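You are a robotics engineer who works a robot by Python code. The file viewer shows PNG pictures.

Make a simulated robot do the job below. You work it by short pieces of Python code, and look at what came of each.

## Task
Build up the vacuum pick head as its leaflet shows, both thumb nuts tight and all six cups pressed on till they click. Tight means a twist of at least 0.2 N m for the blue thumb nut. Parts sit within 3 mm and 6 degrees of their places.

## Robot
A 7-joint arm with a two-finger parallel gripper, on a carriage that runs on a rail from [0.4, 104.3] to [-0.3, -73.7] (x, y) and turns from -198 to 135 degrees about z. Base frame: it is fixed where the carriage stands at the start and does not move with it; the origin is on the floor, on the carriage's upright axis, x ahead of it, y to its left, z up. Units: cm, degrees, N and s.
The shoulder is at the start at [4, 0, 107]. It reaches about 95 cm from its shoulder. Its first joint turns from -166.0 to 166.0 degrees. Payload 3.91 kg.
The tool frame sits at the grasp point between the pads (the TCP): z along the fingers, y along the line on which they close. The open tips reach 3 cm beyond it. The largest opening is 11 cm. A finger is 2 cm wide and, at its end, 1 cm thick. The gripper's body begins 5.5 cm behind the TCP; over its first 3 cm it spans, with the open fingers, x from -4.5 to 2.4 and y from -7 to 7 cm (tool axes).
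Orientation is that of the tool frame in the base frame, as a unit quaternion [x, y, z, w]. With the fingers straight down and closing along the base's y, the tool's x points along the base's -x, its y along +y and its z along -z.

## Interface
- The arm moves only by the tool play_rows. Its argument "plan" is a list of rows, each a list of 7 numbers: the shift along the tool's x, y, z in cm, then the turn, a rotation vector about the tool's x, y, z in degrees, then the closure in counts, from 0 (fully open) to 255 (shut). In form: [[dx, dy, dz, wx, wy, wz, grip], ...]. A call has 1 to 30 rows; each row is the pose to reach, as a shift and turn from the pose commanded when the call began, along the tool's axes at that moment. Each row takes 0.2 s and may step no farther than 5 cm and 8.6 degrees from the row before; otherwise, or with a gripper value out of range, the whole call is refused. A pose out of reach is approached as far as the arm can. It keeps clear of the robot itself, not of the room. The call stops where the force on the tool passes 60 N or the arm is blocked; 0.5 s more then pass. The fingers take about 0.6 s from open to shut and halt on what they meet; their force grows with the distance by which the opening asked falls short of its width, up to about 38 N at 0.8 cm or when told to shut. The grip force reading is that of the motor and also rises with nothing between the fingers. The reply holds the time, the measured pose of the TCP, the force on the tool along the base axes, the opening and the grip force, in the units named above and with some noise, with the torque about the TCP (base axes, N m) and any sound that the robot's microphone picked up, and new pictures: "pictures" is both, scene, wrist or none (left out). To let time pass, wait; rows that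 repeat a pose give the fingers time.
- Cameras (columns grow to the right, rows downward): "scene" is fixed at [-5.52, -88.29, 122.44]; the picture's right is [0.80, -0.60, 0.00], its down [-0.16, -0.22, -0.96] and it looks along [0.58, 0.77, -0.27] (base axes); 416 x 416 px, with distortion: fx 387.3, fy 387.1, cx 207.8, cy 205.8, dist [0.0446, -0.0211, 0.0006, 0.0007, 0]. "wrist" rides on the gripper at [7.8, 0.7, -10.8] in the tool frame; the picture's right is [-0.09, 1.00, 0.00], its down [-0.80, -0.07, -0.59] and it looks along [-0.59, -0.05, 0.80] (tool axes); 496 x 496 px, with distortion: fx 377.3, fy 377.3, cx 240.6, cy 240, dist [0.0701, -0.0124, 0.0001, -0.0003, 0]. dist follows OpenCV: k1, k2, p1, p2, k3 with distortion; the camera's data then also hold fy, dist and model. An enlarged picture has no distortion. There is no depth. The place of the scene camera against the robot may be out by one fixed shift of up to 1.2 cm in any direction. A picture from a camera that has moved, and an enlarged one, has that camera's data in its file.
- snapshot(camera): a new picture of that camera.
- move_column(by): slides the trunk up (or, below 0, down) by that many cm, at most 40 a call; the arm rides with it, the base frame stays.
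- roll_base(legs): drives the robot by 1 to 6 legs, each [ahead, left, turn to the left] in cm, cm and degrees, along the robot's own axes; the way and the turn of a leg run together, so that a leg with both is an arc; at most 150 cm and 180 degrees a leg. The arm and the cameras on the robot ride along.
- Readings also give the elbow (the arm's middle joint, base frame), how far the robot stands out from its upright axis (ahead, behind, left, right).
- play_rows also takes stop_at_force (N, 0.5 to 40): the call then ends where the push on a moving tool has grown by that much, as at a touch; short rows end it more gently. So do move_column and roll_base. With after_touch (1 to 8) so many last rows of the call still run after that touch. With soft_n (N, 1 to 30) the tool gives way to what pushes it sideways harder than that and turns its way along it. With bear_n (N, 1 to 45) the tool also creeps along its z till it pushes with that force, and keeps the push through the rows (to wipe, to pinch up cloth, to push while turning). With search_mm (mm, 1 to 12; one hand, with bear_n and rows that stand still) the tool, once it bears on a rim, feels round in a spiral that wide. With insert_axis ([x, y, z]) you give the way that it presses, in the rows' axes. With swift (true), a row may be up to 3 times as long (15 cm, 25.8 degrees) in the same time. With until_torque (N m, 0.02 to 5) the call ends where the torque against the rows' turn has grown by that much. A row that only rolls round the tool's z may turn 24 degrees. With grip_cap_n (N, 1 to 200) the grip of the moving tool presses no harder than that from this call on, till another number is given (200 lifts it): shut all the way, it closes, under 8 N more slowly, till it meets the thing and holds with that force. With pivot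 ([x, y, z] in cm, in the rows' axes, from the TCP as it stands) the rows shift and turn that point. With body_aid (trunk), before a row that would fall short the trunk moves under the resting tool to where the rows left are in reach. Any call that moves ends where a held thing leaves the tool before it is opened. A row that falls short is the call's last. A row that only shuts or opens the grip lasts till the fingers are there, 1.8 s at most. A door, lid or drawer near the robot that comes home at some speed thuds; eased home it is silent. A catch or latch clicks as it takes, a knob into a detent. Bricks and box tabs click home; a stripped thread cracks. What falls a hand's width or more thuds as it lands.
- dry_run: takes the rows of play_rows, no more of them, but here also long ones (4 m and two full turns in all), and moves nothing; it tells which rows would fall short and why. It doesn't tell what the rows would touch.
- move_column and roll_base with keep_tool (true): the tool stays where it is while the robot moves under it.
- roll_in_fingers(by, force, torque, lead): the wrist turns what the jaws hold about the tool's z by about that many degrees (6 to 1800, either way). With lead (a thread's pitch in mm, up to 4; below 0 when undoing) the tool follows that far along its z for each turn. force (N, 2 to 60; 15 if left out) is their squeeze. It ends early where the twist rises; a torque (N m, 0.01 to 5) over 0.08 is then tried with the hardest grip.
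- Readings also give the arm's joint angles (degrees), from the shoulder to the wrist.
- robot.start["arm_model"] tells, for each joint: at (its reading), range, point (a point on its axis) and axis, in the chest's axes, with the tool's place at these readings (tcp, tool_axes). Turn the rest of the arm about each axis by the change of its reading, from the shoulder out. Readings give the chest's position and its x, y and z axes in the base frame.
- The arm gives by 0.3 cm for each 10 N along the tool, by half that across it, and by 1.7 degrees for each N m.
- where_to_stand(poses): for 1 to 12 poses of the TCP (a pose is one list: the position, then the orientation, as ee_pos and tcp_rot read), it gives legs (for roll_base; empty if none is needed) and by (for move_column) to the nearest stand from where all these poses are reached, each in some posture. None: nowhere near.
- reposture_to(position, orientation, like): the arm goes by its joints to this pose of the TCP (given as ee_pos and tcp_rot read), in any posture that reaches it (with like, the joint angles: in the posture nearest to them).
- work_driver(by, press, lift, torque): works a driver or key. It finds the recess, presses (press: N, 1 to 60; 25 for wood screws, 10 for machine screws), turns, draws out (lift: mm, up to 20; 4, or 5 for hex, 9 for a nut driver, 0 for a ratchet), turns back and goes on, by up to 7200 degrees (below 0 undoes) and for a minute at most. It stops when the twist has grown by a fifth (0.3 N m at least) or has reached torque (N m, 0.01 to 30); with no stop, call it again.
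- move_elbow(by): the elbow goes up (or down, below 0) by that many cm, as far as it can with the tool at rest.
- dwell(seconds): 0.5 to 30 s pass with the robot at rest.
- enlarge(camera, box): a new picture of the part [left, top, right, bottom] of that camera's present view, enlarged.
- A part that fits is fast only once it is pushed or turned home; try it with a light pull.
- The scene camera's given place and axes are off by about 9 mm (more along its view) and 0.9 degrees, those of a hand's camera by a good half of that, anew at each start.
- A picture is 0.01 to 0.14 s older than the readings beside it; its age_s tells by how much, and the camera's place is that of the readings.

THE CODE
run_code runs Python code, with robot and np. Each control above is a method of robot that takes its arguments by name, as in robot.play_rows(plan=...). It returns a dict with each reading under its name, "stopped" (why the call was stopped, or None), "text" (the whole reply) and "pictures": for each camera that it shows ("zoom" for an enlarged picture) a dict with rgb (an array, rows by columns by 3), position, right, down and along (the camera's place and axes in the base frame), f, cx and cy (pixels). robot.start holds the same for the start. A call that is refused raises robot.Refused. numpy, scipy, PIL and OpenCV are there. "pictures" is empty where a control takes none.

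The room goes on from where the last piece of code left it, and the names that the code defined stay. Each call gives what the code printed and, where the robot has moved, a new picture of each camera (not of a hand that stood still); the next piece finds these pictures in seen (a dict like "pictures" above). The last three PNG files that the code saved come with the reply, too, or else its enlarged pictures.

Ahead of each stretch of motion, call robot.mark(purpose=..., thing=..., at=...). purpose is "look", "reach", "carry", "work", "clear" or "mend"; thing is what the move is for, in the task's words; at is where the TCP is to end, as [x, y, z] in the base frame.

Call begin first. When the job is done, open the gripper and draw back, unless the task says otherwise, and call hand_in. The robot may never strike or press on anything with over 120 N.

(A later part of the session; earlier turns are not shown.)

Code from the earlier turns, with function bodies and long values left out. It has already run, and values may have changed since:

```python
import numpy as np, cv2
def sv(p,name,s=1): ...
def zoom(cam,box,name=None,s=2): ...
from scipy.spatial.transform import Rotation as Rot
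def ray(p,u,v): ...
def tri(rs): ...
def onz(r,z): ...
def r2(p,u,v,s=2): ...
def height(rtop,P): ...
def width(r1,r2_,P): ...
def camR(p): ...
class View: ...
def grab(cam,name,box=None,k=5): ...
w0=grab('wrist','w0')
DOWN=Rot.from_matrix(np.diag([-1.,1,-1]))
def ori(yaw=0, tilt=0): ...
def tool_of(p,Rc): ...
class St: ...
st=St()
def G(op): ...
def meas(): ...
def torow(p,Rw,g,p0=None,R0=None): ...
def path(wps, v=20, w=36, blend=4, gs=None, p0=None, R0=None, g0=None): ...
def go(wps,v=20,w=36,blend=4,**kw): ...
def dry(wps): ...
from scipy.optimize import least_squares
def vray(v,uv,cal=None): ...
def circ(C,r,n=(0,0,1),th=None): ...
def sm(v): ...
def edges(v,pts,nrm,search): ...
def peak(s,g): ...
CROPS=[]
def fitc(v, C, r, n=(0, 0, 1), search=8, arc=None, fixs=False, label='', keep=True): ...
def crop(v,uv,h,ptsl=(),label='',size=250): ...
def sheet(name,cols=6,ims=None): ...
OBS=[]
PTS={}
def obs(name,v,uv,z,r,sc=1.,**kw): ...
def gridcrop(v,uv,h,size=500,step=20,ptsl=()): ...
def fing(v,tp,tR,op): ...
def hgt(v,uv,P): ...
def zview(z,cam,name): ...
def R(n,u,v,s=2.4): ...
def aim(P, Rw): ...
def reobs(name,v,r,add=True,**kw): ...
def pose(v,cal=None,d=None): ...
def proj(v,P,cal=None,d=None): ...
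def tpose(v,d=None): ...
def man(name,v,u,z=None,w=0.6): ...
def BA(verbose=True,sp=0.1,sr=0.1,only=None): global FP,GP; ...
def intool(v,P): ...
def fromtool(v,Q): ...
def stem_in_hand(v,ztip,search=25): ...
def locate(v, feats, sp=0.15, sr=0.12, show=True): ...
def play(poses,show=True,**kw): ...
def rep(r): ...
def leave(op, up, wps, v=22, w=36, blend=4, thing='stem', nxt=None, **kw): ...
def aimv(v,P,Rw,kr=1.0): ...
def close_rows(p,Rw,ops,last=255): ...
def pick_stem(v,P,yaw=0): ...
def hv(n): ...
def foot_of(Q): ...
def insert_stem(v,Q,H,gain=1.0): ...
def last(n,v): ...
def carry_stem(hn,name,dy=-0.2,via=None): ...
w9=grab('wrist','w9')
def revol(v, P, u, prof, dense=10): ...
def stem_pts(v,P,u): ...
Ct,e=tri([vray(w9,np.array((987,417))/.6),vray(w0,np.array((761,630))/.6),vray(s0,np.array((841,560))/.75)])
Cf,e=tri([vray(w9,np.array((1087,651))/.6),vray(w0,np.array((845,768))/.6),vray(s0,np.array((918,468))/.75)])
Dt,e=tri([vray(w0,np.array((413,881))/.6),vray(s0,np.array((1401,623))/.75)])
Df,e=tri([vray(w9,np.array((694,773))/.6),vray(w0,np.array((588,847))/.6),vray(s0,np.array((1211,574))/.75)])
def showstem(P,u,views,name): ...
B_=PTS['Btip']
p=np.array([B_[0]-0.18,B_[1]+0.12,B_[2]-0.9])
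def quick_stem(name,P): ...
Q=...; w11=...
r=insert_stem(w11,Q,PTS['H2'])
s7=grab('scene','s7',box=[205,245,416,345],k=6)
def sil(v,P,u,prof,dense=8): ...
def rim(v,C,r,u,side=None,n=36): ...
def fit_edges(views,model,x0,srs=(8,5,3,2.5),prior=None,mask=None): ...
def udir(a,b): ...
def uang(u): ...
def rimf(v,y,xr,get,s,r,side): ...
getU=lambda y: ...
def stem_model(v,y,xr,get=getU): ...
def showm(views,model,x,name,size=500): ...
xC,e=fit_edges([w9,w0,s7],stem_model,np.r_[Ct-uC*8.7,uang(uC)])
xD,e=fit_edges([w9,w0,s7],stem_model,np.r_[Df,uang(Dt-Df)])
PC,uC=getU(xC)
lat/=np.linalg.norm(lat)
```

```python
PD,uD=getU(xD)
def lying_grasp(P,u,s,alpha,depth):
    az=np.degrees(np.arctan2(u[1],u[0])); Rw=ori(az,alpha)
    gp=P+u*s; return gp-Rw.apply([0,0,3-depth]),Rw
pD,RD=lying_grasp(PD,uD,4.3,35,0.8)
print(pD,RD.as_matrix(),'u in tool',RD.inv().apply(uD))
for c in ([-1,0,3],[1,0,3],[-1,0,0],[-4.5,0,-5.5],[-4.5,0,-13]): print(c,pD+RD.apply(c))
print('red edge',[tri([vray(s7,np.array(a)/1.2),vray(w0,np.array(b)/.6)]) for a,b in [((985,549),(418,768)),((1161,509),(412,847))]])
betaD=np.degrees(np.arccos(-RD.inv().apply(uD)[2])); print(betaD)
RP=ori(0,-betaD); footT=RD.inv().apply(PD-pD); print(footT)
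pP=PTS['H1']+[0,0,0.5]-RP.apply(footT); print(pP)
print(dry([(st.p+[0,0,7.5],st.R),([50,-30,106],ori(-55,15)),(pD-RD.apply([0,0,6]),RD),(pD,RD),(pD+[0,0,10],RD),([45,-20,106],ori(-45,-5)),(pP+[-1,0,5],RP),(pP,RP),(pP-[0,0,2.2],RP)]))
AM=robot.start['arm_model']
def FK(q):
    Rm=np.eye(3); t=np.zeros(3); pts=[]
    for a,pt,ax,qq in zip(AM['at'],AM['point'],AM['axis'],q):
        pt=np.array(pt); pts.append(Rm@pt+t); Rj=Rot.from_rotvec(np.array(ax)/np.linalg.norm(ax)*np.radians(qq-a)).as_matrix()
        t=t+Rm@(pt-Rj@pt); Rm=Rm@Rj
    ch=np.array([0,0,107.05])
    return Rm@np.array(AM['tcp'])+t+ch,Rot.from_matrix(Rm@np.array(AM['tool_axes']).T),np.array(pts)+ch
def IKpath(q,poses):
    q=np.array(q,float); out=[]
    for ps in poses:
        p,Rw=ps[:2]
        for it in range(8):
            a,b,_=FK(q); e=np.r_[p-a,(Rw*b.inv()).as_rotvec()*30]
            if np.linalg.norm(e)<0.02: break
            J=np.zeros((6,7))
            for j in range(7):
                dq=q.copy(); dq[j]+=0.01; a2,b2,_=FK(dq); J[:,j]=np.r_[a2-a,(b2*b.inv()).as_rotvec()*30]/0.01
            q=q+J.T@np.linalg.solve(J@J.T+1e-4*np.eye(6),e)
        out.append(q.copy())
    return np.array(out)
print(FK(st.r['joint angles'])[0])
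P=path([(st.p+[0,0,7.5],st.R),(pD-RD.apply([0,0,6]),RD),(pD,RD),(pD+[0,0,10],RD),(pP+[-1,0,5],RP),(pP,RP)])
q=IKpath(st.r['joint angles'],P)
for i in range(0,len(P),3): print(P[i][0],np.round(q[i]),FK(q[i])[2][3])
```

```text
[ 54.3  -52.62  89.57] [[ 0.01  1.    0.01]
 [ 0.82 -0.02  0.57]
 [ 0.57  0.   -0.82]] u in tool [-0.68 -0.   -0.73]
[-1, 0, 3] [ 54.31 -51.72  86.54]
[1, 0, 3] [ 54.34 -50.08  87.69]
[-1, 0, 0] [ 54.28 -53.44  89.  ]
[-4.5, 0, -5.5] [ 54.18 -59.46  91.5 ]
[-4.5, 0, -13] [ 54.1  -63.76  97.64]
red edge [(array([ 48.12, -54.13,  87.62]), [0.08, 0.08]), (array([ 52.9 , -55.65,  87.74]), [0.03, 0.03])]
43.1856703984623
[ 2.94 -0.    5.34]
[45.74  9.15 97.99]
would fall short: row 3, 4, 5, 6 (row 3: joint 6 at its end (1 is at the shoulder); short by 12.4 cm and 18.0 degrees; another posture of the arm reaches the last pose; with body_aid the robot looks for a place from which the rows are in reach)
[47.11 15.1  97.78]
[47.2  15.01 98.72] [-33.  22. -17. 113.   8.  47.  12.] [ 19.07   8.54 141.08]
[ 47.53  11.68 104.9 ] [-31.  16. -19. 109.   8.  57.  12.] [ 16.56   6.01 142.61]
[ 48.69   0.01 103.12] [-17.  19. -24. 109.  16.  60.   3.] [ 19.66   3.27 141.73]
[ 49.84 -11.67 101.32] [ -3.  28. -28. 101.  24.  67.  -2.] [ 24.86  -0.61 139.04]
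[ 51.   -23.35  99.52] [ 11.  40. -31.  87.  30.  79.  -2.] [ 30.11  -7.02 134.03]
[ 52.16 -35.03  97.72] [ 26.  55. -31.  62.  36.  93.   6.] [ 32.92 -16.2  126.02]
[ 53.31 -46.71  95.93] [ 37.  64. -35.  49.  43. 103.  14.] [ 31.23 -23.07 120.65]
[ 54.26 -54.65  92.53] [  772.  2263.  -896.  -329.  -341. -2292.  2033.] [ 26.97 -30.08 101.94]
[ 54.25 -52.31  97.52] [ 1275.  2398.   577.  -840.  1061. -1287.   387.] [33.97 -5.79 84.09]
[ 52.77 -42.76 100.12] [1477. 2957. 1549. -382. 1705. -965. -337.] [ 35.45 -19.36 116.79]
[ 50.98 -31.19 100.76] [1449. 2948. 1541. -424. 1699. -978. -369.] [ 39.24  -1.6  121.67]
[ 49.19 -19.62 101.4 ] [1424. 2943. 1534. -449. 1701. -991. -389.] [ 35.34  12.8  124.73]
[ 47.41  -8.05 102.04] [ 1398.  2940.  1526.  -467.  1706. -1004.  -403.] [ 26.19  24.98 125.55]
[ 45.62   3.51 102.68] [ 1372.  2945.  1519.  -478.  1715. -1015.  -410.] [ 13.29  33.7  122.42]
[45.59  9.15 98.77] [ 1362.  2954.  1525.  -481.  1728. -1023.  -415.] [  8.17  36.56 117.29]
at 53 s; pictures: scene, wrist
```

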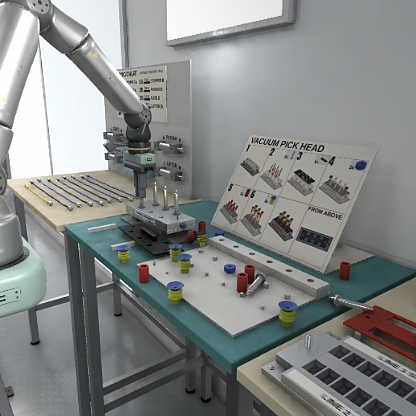

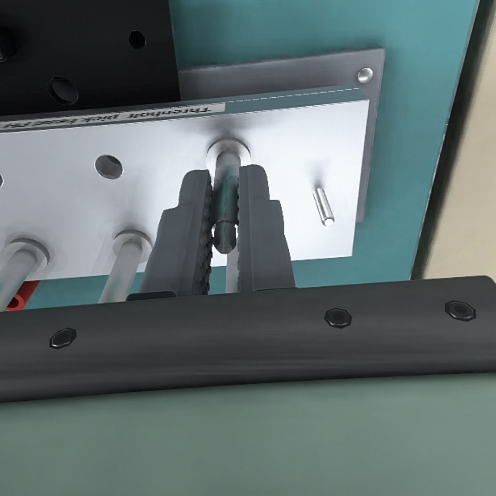

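```python
CH=np.array([0,0,107.05])
def FK(q):
    Rm=np.eye(3); t=np.zeros(3); pts=[]
    for a,pt,ax,qq in zip(AM['at'],AM['point'],AM['axis'],q):
        pt=np.array(pt); pts.append(Rm@pt+t); Rj=Rot.from_rotvec(np.array(ax)/np.linalg.norm(ax)*np.radians(qq-a)).as_matrix()
        t=t+Rm@(pt-Rj@pt); Rm=Rm@Rj
    return Rm@np.array(AM['tcp'])+t+CH,Rot.from_matrix(Rm@np.array(AM['tool_axes']).T),np.array(pts)+CH
pC,RC=lying_grasp(PC,uC,5.8,42,0.2); betaC=np.degrees(np.arccos(-RC.inv().apply(uC)[2])); RPC=ori(0,-betaC); pPC=PTS['H0']+[0,0,0.5]-RPC.apply(RC.inv().apply(PC-pC))
for yb in (-20,-28):
    CH=np.array([0,yb,107.05]); p0=st.p+[0,yb,7.5]
    P=path([(pD-RD.apply([0,0,6]),RD),(pD,RD),(pD+[0,0,10],RD),(pP+[-1,0,5],RP),(pP,RP),(pP+[-6,0,8],RP),([43,-35,95],ori(0)),([44.7,-17,95],ori(0)),(pC+[0,0,8],RC),(pC,RC),(pC+[0,0,10],RC),(pPC,RPC)],p0=p0)
    q=IKpath(st.r['joint angles'],P); print(yb)
    for i in range(0,len(P),5): print(P[i][0],np.round(q[i]),FK(q[i])[2][3])
CH=np.array([0,0,107.05])
```

```text
-20
[ 47.31  -5.75 105.26] [-34.  16. -18. 109.   7.  57.  14.] [ 16.26 -13.29 142.59]
[ 49.7  -23.09 101.55] [-12.  24. -26. 106.  23.  63.   6.] [ 22.64 -17.68 140.3 ]
[ 52.32 -42.15  97.47] [ 12.  44. -30.  85.  38.  82.  12.] [ 31.76 -27.94 132.05]
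[ 54.29 -53.25  90.94] [ 27.  63. -30.  62.  49.  92.  29.] [ 34.46 -37.9  121.56]
[ 52.89 -43.55 100.08] [ 13.  41. -33.  86.  43.  80.  20.] [ 30.27 -27.96 133.6 ]
[ 49.89 -24.13 101.15] [-16.  17. -31. 119.  34.  41.  12.] [ 18.02 -17.98 142.52]
[ 46.89  -4.71 102.22] [-63.  10. -42. 130. -14.  15.  58.] [ 10.56 -12.51 143.92]
[45.09  9.15 99.14] [-97.  33. -59. 126. -36.   6.  85.] [  4.71   2.4  137.97]
[ 40.5   -1.04 103.45] [-110.    6.  -76.  137.  -43.   19.   74.] [  5.78 -14.28 144.77]
[ 41.92 -20.33  98.65] [-52.  10. -56. 136.  21.  25. -21.] [ 11.78 -15.06 144.11]
[ 43.45 -30.25  95.  ] [-27.  27. -50. 124.  30.  42. -42.] [ 22.44 -13.67 139.89]
[ 44.58 -18.51  95.19] [-42.  27. -50. 124.  35.  45. -20.] [ 20.17  -9.32 139.96]
[ 44.21 -23.06  95.78] [-31.  27. -52. 125.  50.  53. -10.] [ 22.04 -12.65 139.9 ]
[ 43.85 -27.61  96.37] [-21.  28. -54. 128.  64.  59.   4.] [ 23.37 -15.68 139.68]
[ 43.48 -32.15  96.95] [-14.  28. -56. 131.  77.  62.  20.] [ 23.93 -18.09 139.57]
[ 43.12 -36.61  97.12] [-11.  28. -58. 135.  90.  60.  40.] [ 24.05 -19.46 139.55]
[ 43.11 -36.48  98.81] [-14.  25. -60. 135.  88.  57.  43.] [ 21.79 -19.07 140.83]
[ 43.52 -28.04  99.58] [-35.  12. -61. 143.  93.  33.  16.] [ 13.59 -17.32 143.92]
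[ 43.95 -19.26  99.58] [-60.   7. -63. 147. 130.  13. -40.] [  9.94 -16.44 144.61]
[ 44.37 -10.48  99.58] [-92.  24. -80. 146. 148.  15. -68.] [  7.04  -3.69 141.45]
[44.8  -1.7  99.58] [-104.   42.  -80.  141.  144.   15.  -78.] [  1.33   6.12 134.79]
-28
[ 47.31 -13.63 105.26] [-34.  16. -18. 108.   7.  57.  14.] [ 16.28 -21.25 142.58]
[ 49.7  -28.26 101.55] [-15.  24. -25. 107.  23.  63.  10.] [ 22.18 -24.84 140.49]
[ 52.32 -44.33  97.47] [  6.  40. -29.  92.  38.  77.  15.] [ 30.62 -32.85 134.  ]
[ 54.29 -53.25  90.94] [ 19.  55. -30.  78.  50.  84.  29.] [ 34.73 -40.46 126.  ]
[ 52.89 -43.55 100.08] [  4.  35. -32.  96.  43.  73.  24.] [ 28.36 -31.76 136.22]
[ 49.89 -24.13 101.15] [-26.  15. -29. 120.  31.  37.  25.] [ 16.78 -23.87 142.8 ]
[ 46.89  -4.71 102.22] [-72.  17. -42. 123. -13.  19.  67.] [ 10.61 -15.86 142.65]
[45.09  9.15 99.14] [-94.  37. -51. 114. -27.  16.  81.] [  5.18  -3.28 136.14]
[ 40.5   -1.04 103.45] [-98.  14. -56. 128. -30.  22.  70.] [  5.53 -16.21 143.34]
[ 41.92 -20.33  98.65] [-51.   9. -41. 135.   7.  25.   6.] [ 11.38 -22.69 144.14]
[ 43.45 -30.25  95.  ] [-29.  21. -37. 126.  20.  39. -22.] [ 19.56 -21.91 141.39]
[ 44.58 -18.51  95.19] [-41.  23. -35. 122.  27.  42.  -1.] [ 18.8  -17.99 140.8 ]
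[ 44.21 -23.06  95.78] [-31.  21. -37. 127.  45.  44.   6.] [ 19.16 -21.57 141.51]
[ 43.85 -27.61  96.37] [-22.  19. -39. 132.  62.  46.  14.] [ 18.97 -24.44 142.  ]
[ 43.48 -32.15  96.95] [-16.  18. -42. 138.  79.  46.  25.] [ 18.33 -26.47 142.42]
[ 43.12 -36.61  97.12] [-13.  17. -45. 143.  96.  44.  39.] [ 17.69 -27.56 142.7 ]
[ 43.11 -36.48  98.81] [-15.  12. -45. 143.  93.  40.  44.] [ 15.   -27.82 143.62]
[ 43.52 -28.04  99.58] [-30.   4. -38. 146. 108.  17.  12.] [ 10.13 -27.15 144.74]
[ 43.95 -19.26  99.58] [-73.   8. -59. 145. 174.   8. -69.] [  9.31 -21.98 144.39]
[ 44.37 -10.48  99.58] [-98.  26. -72. 140. 175.   6. -83.] [  5.2   -9.74 140.57]
[44.8  -1.7  99.58] [-106.   41.  -71.  132.  166.    2.  -94.] [  0.56  -2.2  134.99]
at 53 s; pictures: none, as the robot has not moved
```

```python
robot.mark(purpose='clear',thing='stem',at=[47.2,15.0,105.5])
r=play([(st.p,st.R,G(2.6))]+path([(st.p+[0,0,7.5],st.R,G(2.8))],v=15,g0=G(2.6)))
robot.mark(purpose='reach',thing='stem',at=list(map(float,pD)))
before=st.mp.copy(); r=robot.roll_base(legs=[[0,-26,0]]); print(r['text'])
st.r=r; st.mp,st.mR=meas(); st.p=st.p+(st.mp-before); print(st.mp,(st.mR*DOWN.inv()).as_rotvec(degrees=True))
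CH=np.array([0,-26,107.05])
w12=grab('wrist','w12'); sv(w12.img,'a.png',0.6)
RP=ori(-20,-betaD); pP=PTS['H1']+[0,0,0.5]-RP.apply(footT)
print(dry([(pD-RD.apply([0,0,6]),RD),(pD,RD),(pD+[0,0,10],RD),([45,-20,106],ori(-50,-5)),(pP+[-1,0,5],RP),(pP,RP),(pP-[0,0,2.2],RP)]))
```

```text
t 54.6 cmd [ 47.2   15.01 105.43] meas [ 47.33  14.8  105.4 ] ee [47.07, 14.73, 105.29] drot [ 0.09 -0.07  0.11] F [0.6, 0.6, 0.2] M [-0.03, -0.03, -0.01] open 2.75 0.0 q [-33.7, 15.7, -17.3, 108.9, 5.6, 56.1, 13.8] None
time_s: 56.6
ee_pos: [47.05, -11.17, 105.28]
tcp_rot: [0.001, 1.0, 0.001, 0.001]
wrist_force: [-0.2, 0.4, -0.5]
ft_torque: [0.01, 0.04, -0.02]
opening: 2.75
finger_force: 0.0
joint angles: [-33.7, 15.8, -17.3, 108.9, 5.7, 56.0, 13.8]
elbow: [15.9, -19.32, 142.74]
trunk travel left (down, up): [-51.5, 7.5]
robot x, y, heading: [0.12, -26.07, -0.3]
stands out: [52.3, 20.9, 151.3, 68.7]
chest position: [-0.13, -25.98, 107.02]
chest axes: [[1.0, -0.0016, -0.0001], [0.0016, 1.0, -0.0001], [0.0001, 0.0001, 1.0]]
[ 47.27 -11.12 105.17] [ 0.09  0.   -0.03]
every row is in reach
at 57 s; pictures: scene, wrist, a.png
```

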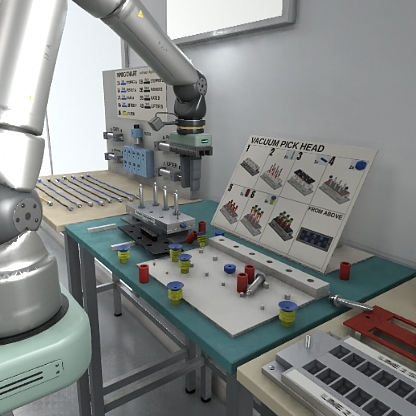

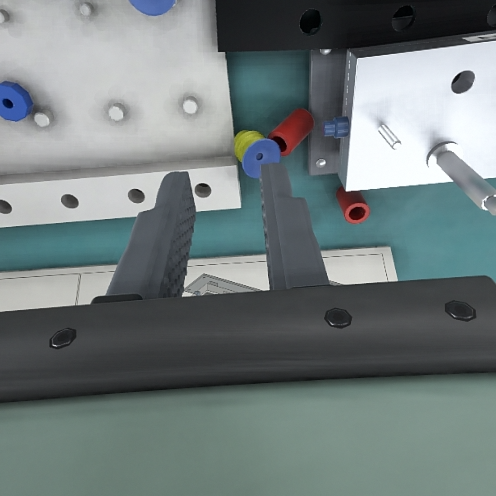

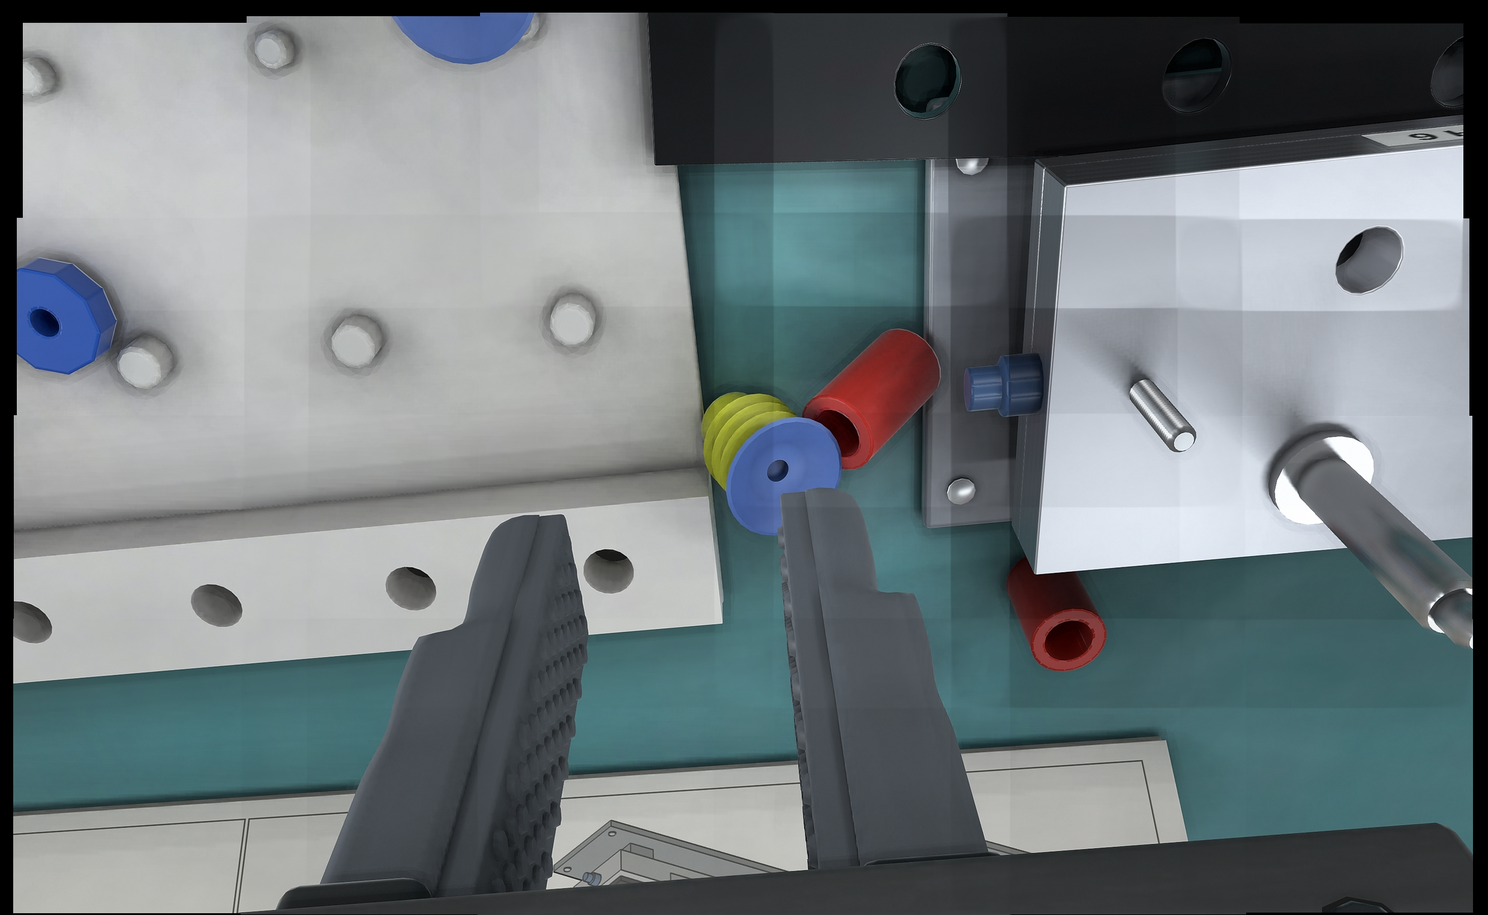

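```python
locate(w12,[('rack3',0.695),('rack4',0.695),('rack5',0.695),('nut1',0.335),('sl4',0.66),('H0',0.665),('stud0',0.198)],sp=0.3,sr=0.25); sheet('b.png')
for n,u in w12.U: OBS.append((n,w12,u,1.0))
hov=pD-RD.apply([0,0,4.5])
r=go([(hov+[-1,3,5],ori(-80,30),G(3.0)),(hov,RD,G(3.0))],v=20,w=36,blend=5)
w13=grab('wrist','w13'); sv(w13.img,'a.png',0.6)
```

```text
w12 d [-0.09 -0.11  0.16  0.07  0.09  0.05] true [ 47.18 -11.22 105.33] rot [0.15 0.1  0.02] rack3[-0.1  0.3] rack4[0.3 0.2] rack5[ 0.5 -0. ] nut1[-0.5 -0.2] sl4[ 0.6 -0.4] H0[0.7 2.1] stud0[-5.3 -1.3]
t 60.9 cmd [ 54.25 -55.2   93.26] meas [ 54.2  -55.62  93.32] ee [53.98, -55.47, 93.21] drot [ 0.22 -0.12  0.06] F [-0.6, -0.2, -0.9] M [-0.03, 0.03, 0.0] open 2.88 0.2 q [24.0, 56.5, -28.2, 70.4, 47.0, 89.3, 30.1] None
at 61 s; pictures: scene, wrist, b.png, a.png
```

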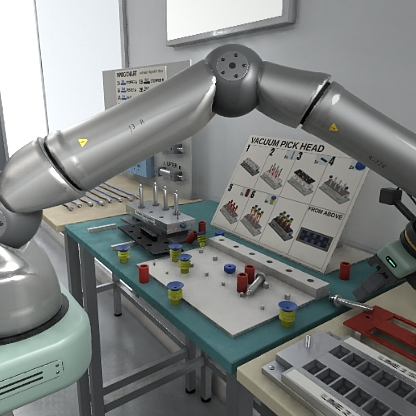

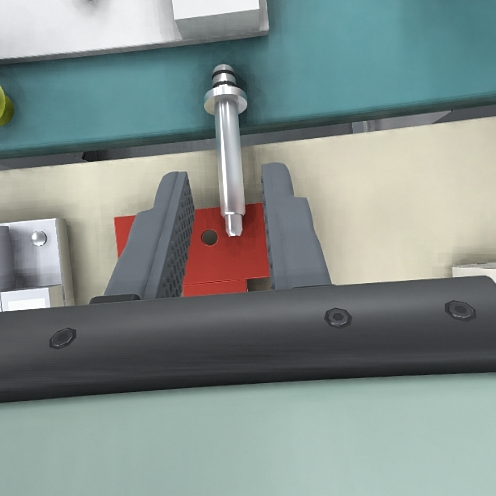

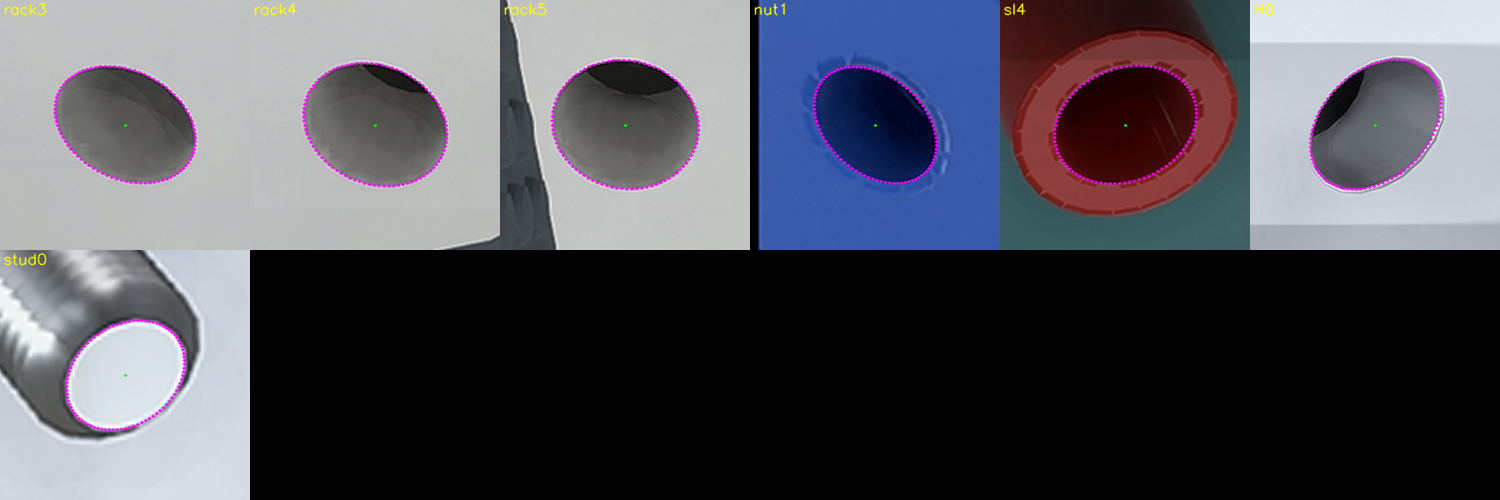

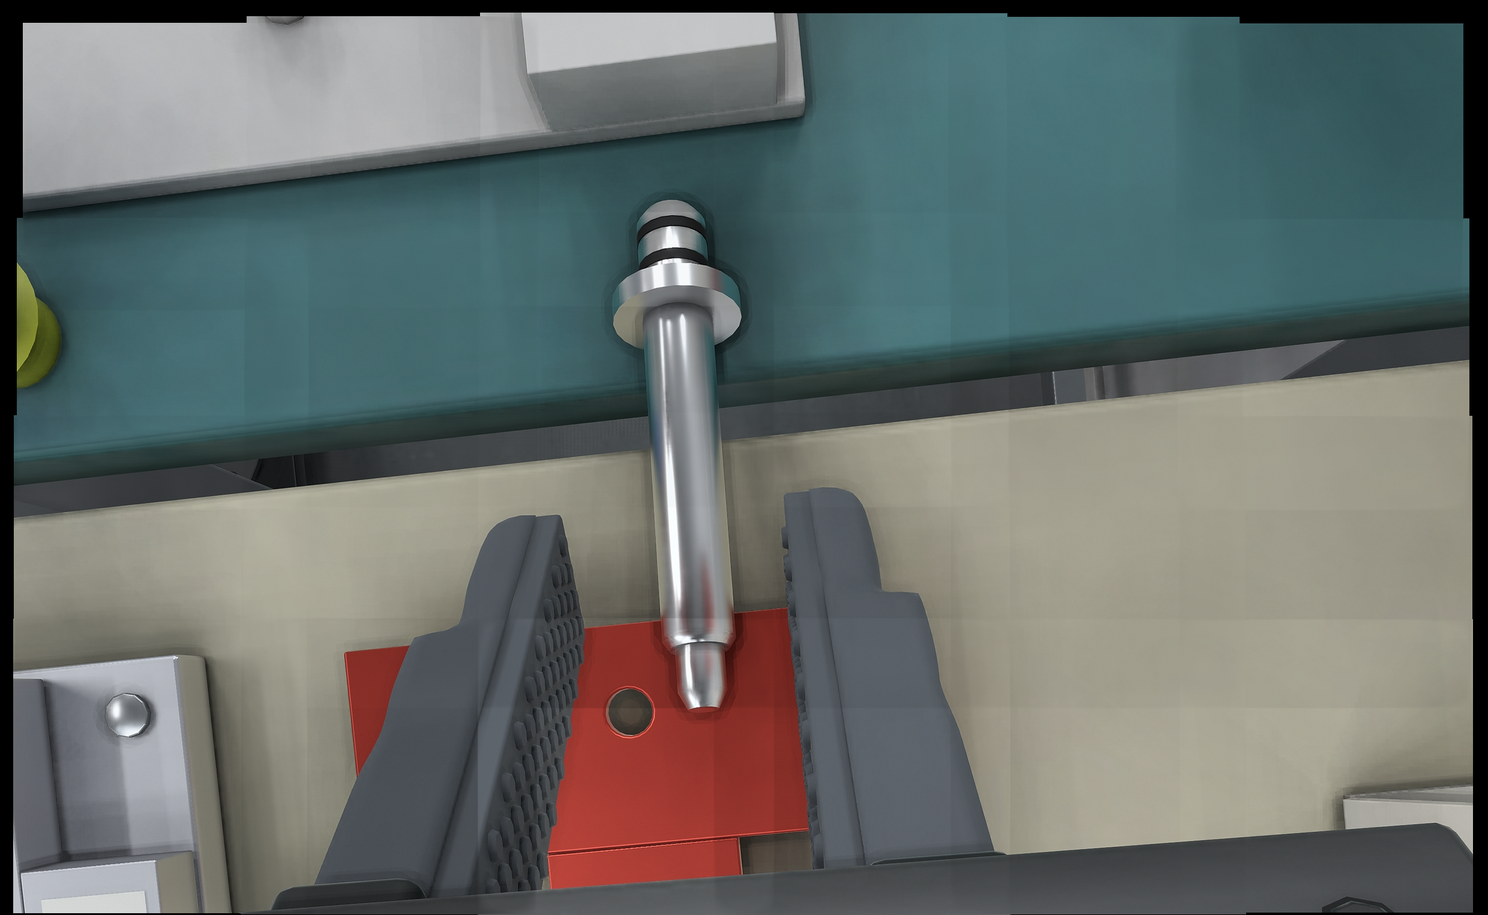

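```python
def fit_view(v,model,x,srs=(20,12,6,3,2.5),sp=0.15,sr_=0.12,d0=None):
    d=np.zeros(6) if d0 is None else np.array(d0,float); X,Tg=None,None
    for sr in srs:
        v.d=d; X,Tg=model(v,x,x); q=proj(v,X); t=proj(v,X+Tg*0.01)-q; t/=np.linalg.norm(t,axis=1)[:,None]; N=np.c_[t[:,1],-t[:,0]]
        dd,b=peak(*edges(v,q,N,sr)); w=np.clip(b/25,0,1); E=q+N*dd[:,None]
        s=least_squares(lambda y: np.r_[0.4*w*((proj(v,X,None,y)-E)*N).sum(1),y[:3]/sp,y[3:]/sr_],d,loss='cauchy',f_scale=max(0.4,sr/6)); d=s.x
    v.d=d; print(v.name,'d',d,'true',tpose(v)[0],'res',np.median(abs(s.fun))/0.4)
obs('red',w13,(630,712),87.74,0.4,.6); obs('red',w0,(412,847),87.74,0.4,.6,search=4); obs('red',s7,(1161,509),87.74,0.4,1.2,search=4); CROPS.clear()
PTS['red']=tri([vray(w0,last('red',w0)),vray(s7,last('red',s7))])[0]; print(PTS['red'])
locate(w13,[('red',0.4)]); CROPS.clear()
fit_view(w13,stem_model,xD,srs=(8,5,3,2.5),d0=w13.d); showm([w13],stem_model,xD,'a.png',900)
print(proj(w13,PTS['red'])-last('red',w13))
print('stem in tool',intool(w13,PD+uD*4.3),intool(w13,PD+uD*8)-intool(w13,PD+uD*7))
print('plate edge',onz(vray(w13,np.array((600,627))/.6),87.74),onz(vray(w13,np.array((780,609))/.6),87.74))
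print('other table',tri([vray(w13,np.array((1054,402))/.6),vray(s7,np.array((1300,327))/1.2)]), onz(vray(w13,np.array((700,444))/.6),86.0))
```

```text
red w13 [1051.4  1186.21] 0.385 0.21
red w0 [ 686.59 1412.92] 0.393 0.13
red s7 [967.12 425.35] 0.384 0.33
[ 52.92 -55.65  87.72]
w13 d [ 0.    0.21 -0.    0.01 -0.   -0.  ] true [ 54.21 -55.41  93.32] rot [ 27.97  27.33 -87.79] red[-0. -0.]
w13 d [ 0.03  0.2   0.04 -0.    0.    0.02] true [ 54.24 -55.42  93.36] res 0.09086093211926306
[-2.18 -0.73]
stem in tool [0.1  0.01 6.9 ] [-0.68 -0.   -0.73]
plate edge [ 52.57 -54.18  87.74] [ 55.63 -54.19  87.74]
other table (array([ 60.49, -53.01,  89.58]), [1.42, 1.42]) [ 54.48 -50.92  86.  ]
at 61 s; pictures: a.png
```

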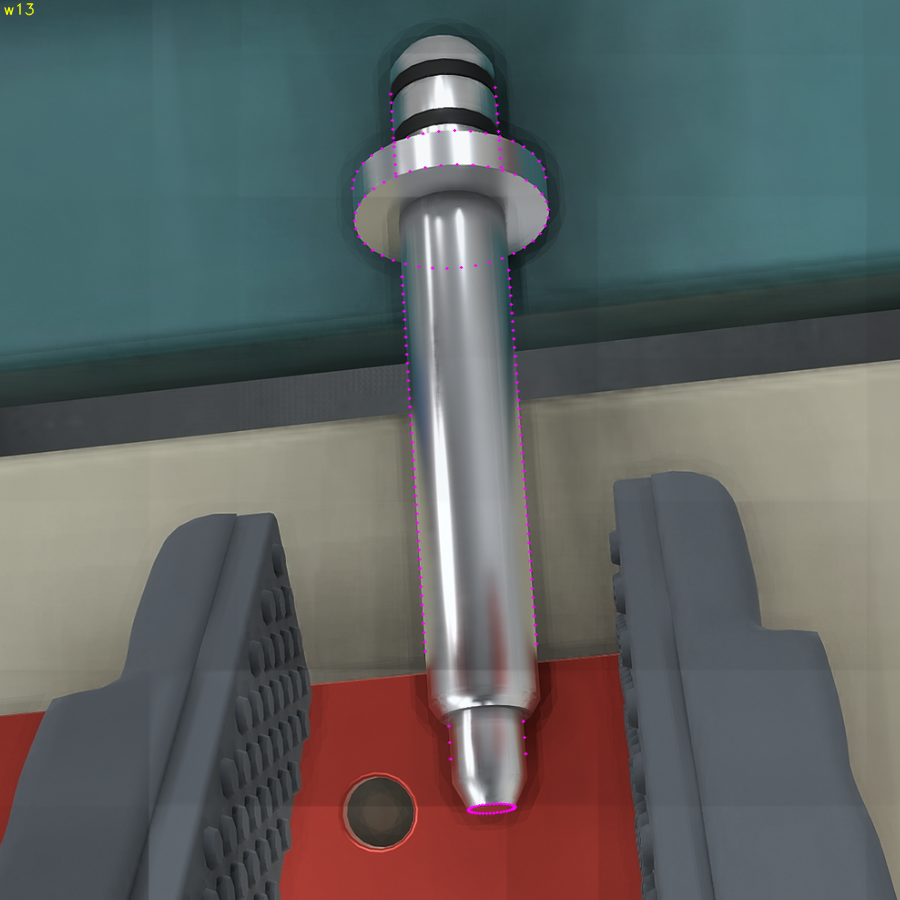

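```python
pD,RD=lying_grasp(PD,uD,4.7,35,0.8)
p=pD+0.6*(st.p-tpose(w13)[0])
r=play(path([(p,RD,G(2.4))],v=7)+close_rows(p,RD,[2.0,1.6,1.2]))
w14=grab('wrist','w14',box=[120,40,340,300]); sv(w14.img,'a.png',0.8)
s8=grab('scene','s8',box=[315,260,400,330],k=6); sv(s8.img,'b.png',2)
```

```text
t 63.3 cmd [ 54.3  -52.88  89.6 ] meas [ 54.22 -52.98  89.76] ee [54.23, -53.1, 89.49] drot [ 0.37 -0.13  0.13] F [0.8, 0.3, -0.1] M [-0.01, 0.01, -0.01] open 1.06 38.1 q [21.4, 57.8, -28.3, 75.0, 49.2, 84.8, 28.1] ['mean force: [0.2, -0.21, -0.2]']
at 63 s; pictures: scene, wrist, a.png, b.png
```

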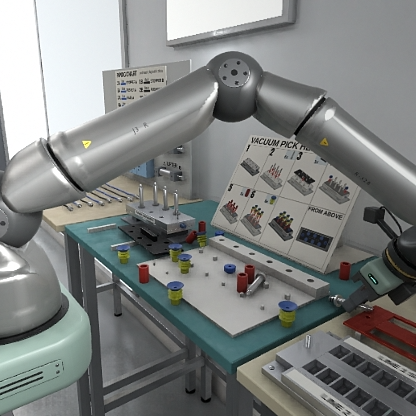

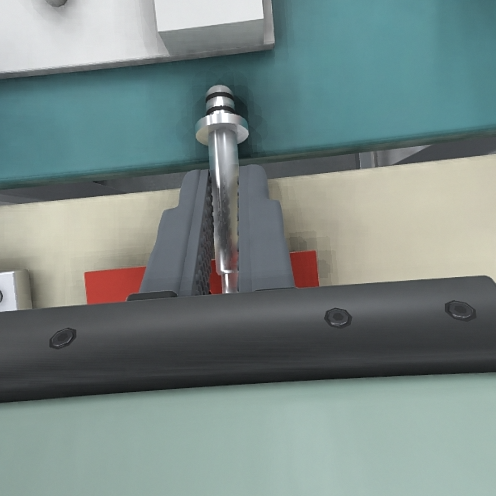

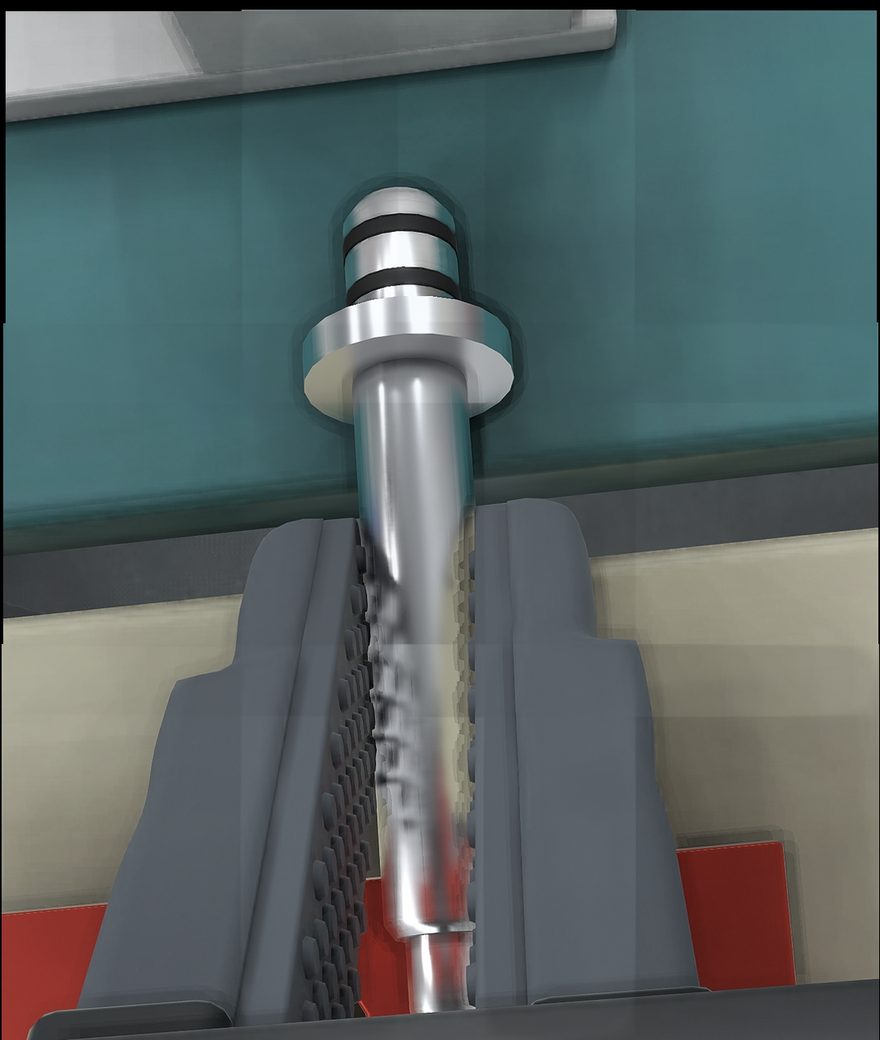

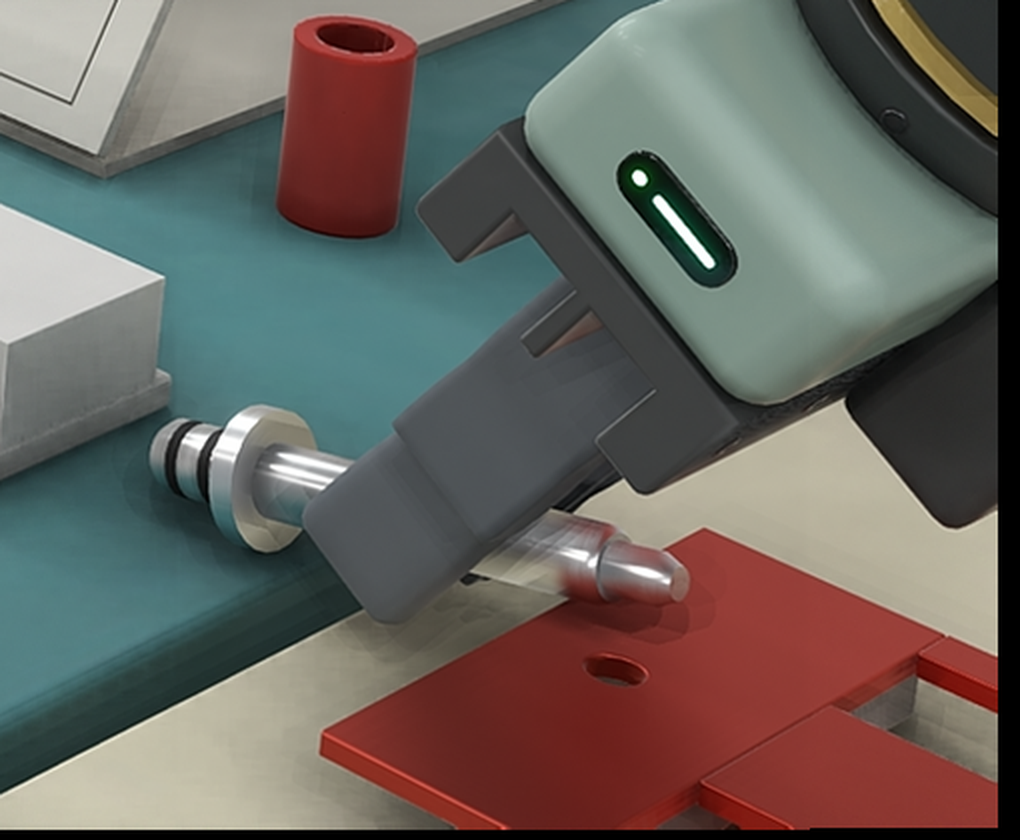

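```python
xD2,e=fit_edges([s8],stem_model,xD,srs=(3,2.5,2.5),prior=[0.05,0.03,0.03,0.5,0.2]); print(xD2-xD)
fit_view(w14,stem_model,xD2,srs=(20,12,8,5,3,2.5),d0=w13.d*0.5); showm([w14,s8],stem_model,xD2,'a.png',700)
P_,u_=getU(xD2); footT=intool(w14,P_); uT=tpose(w14)[1].inv().apply(u_); print(footT,uT)
def upright(uT,yaw):
    R0=ori(yaw,-np.degrees(np.arctan2(-uT[0],-uT[2]))); a=R0.apply(uT); c=np.cross(a,[0,0,1]); return Rot.from_rotvec(c)*R0
RP=upright(uT,-20); pP=PTS['H1']+[0,-0.15,1.0]-RP.apply(footT); print(pP,RP.apply(uT))
wps=[(st.p+[0,0,7],st.R),([46,-22,104],ori(-55,-3)),(pP+[-2,-4,5.5],RP),(pP+[0,0,2.5],RP),(pP,RP)]
print(dry(wps))
P=path(wps,v=20,w=38,blend=4); print(len(P))
for a,b,_ in P[::2]: print(a+b.apply(footT),a+b.apply(footT+8.77*uT),a+b.apply([9,0,-12]))
```

```text
[ 0.    0.01  0.   -0.09  0.08]
w14 d [ 0.07 -0.04 -0.03 -0.02 -0.   -0.24] true [ 54.28 -53.02  89.73] res 0.1978038236289431
[ 3.16 -0.01  5.71] [-0.68  0.   -0.73]
[45.78  9.54 98.93] [0. 0. 1.]
every row is in reach
22
[ 54.4  -47.02  87.5 ] [ 54.25 -55.59  89.36] [ 54.31 -52.39 105.36]
[ 54.14 -46.35  92.81] [ 54.1  -54.89  94.8 ] [ 54.04 -51.45 110.75]
[ 51.88 -40.49  94.58] [ 52.78 -48.64  97.69] [ 51.53 -43.21 113.03]
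[ 49.4  -33.96  95.53] [ 51.24 -41.34  99.89] [ 48.39 -33.95 114.15]
[ 47.08 -27.6   96.58] [ 49.67 -33.92 102.08] [ 45.02 -25.   114.94]
[ 44.98 -21.37  97.72] [ 48.08 -26.37 104.23] [ 41.48 -16.44 115.37]
[ 44.36 -14.8   97.88] [ 47.26 -18.42 105.33] [ 37.87  -8.41 114.16]
[44.54 -8.   97.73] [ 46.7  -10.25 105.93] [ 34.57  -1.13 111.92]
[44.88 -1.06 97.82] [ 45.98  -2.03 106.47] [ 31.78   5.46 109.39]
[45.74  5.79 97.32] [ 45.78   5.76 106.09] [ 30.48  11.42 106.45]
[47.25  9.   93.36] [ 47.25   9.   102.13] [ 31.92  14.58 102.4 ]
at 63 s; pictures: scene, wrist, a.png
```

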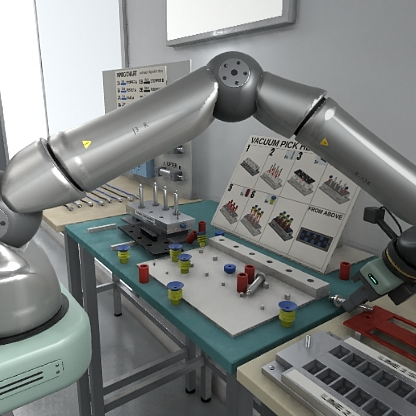

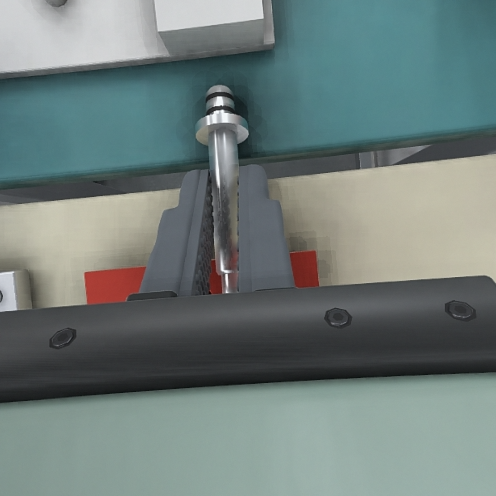

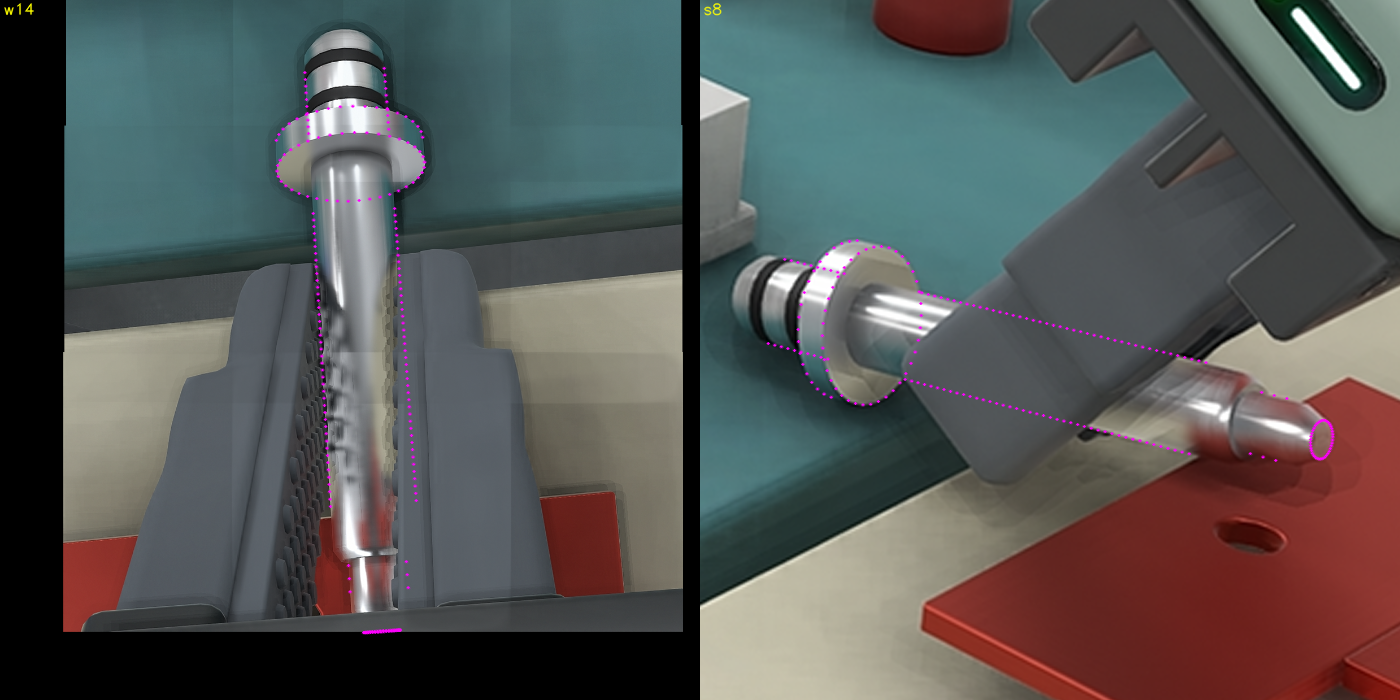

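```python
robot.mark(purpose='carry',thing='stem',at=list(map(float,pP-[0,0,2.5])))
r=play(P)
w15=grab('wrist','w15'); sv(w15.img,'a.png',0.6)
s9=grab('scene','s9',box=[120,160,195,235],k=6); sv(s9.img,'b.png',2.2)
```

```text
t 68.1 cmd [45.78  9.54 98.93] meas [45.74  9.66 98.99] ee [45.63, 9.6, 98.81] drot [0.28 0.05 0.15] F [0.1, 0.8, -0.3] M [0.03, -0.04, -0.01] open 1.05 38.5 q [-79.0, 33.8, -31.2, 107.5, -42.1, 37.1, 107.2] None
at 68 s; pictures: scene, wrist, a.png, b.png
```

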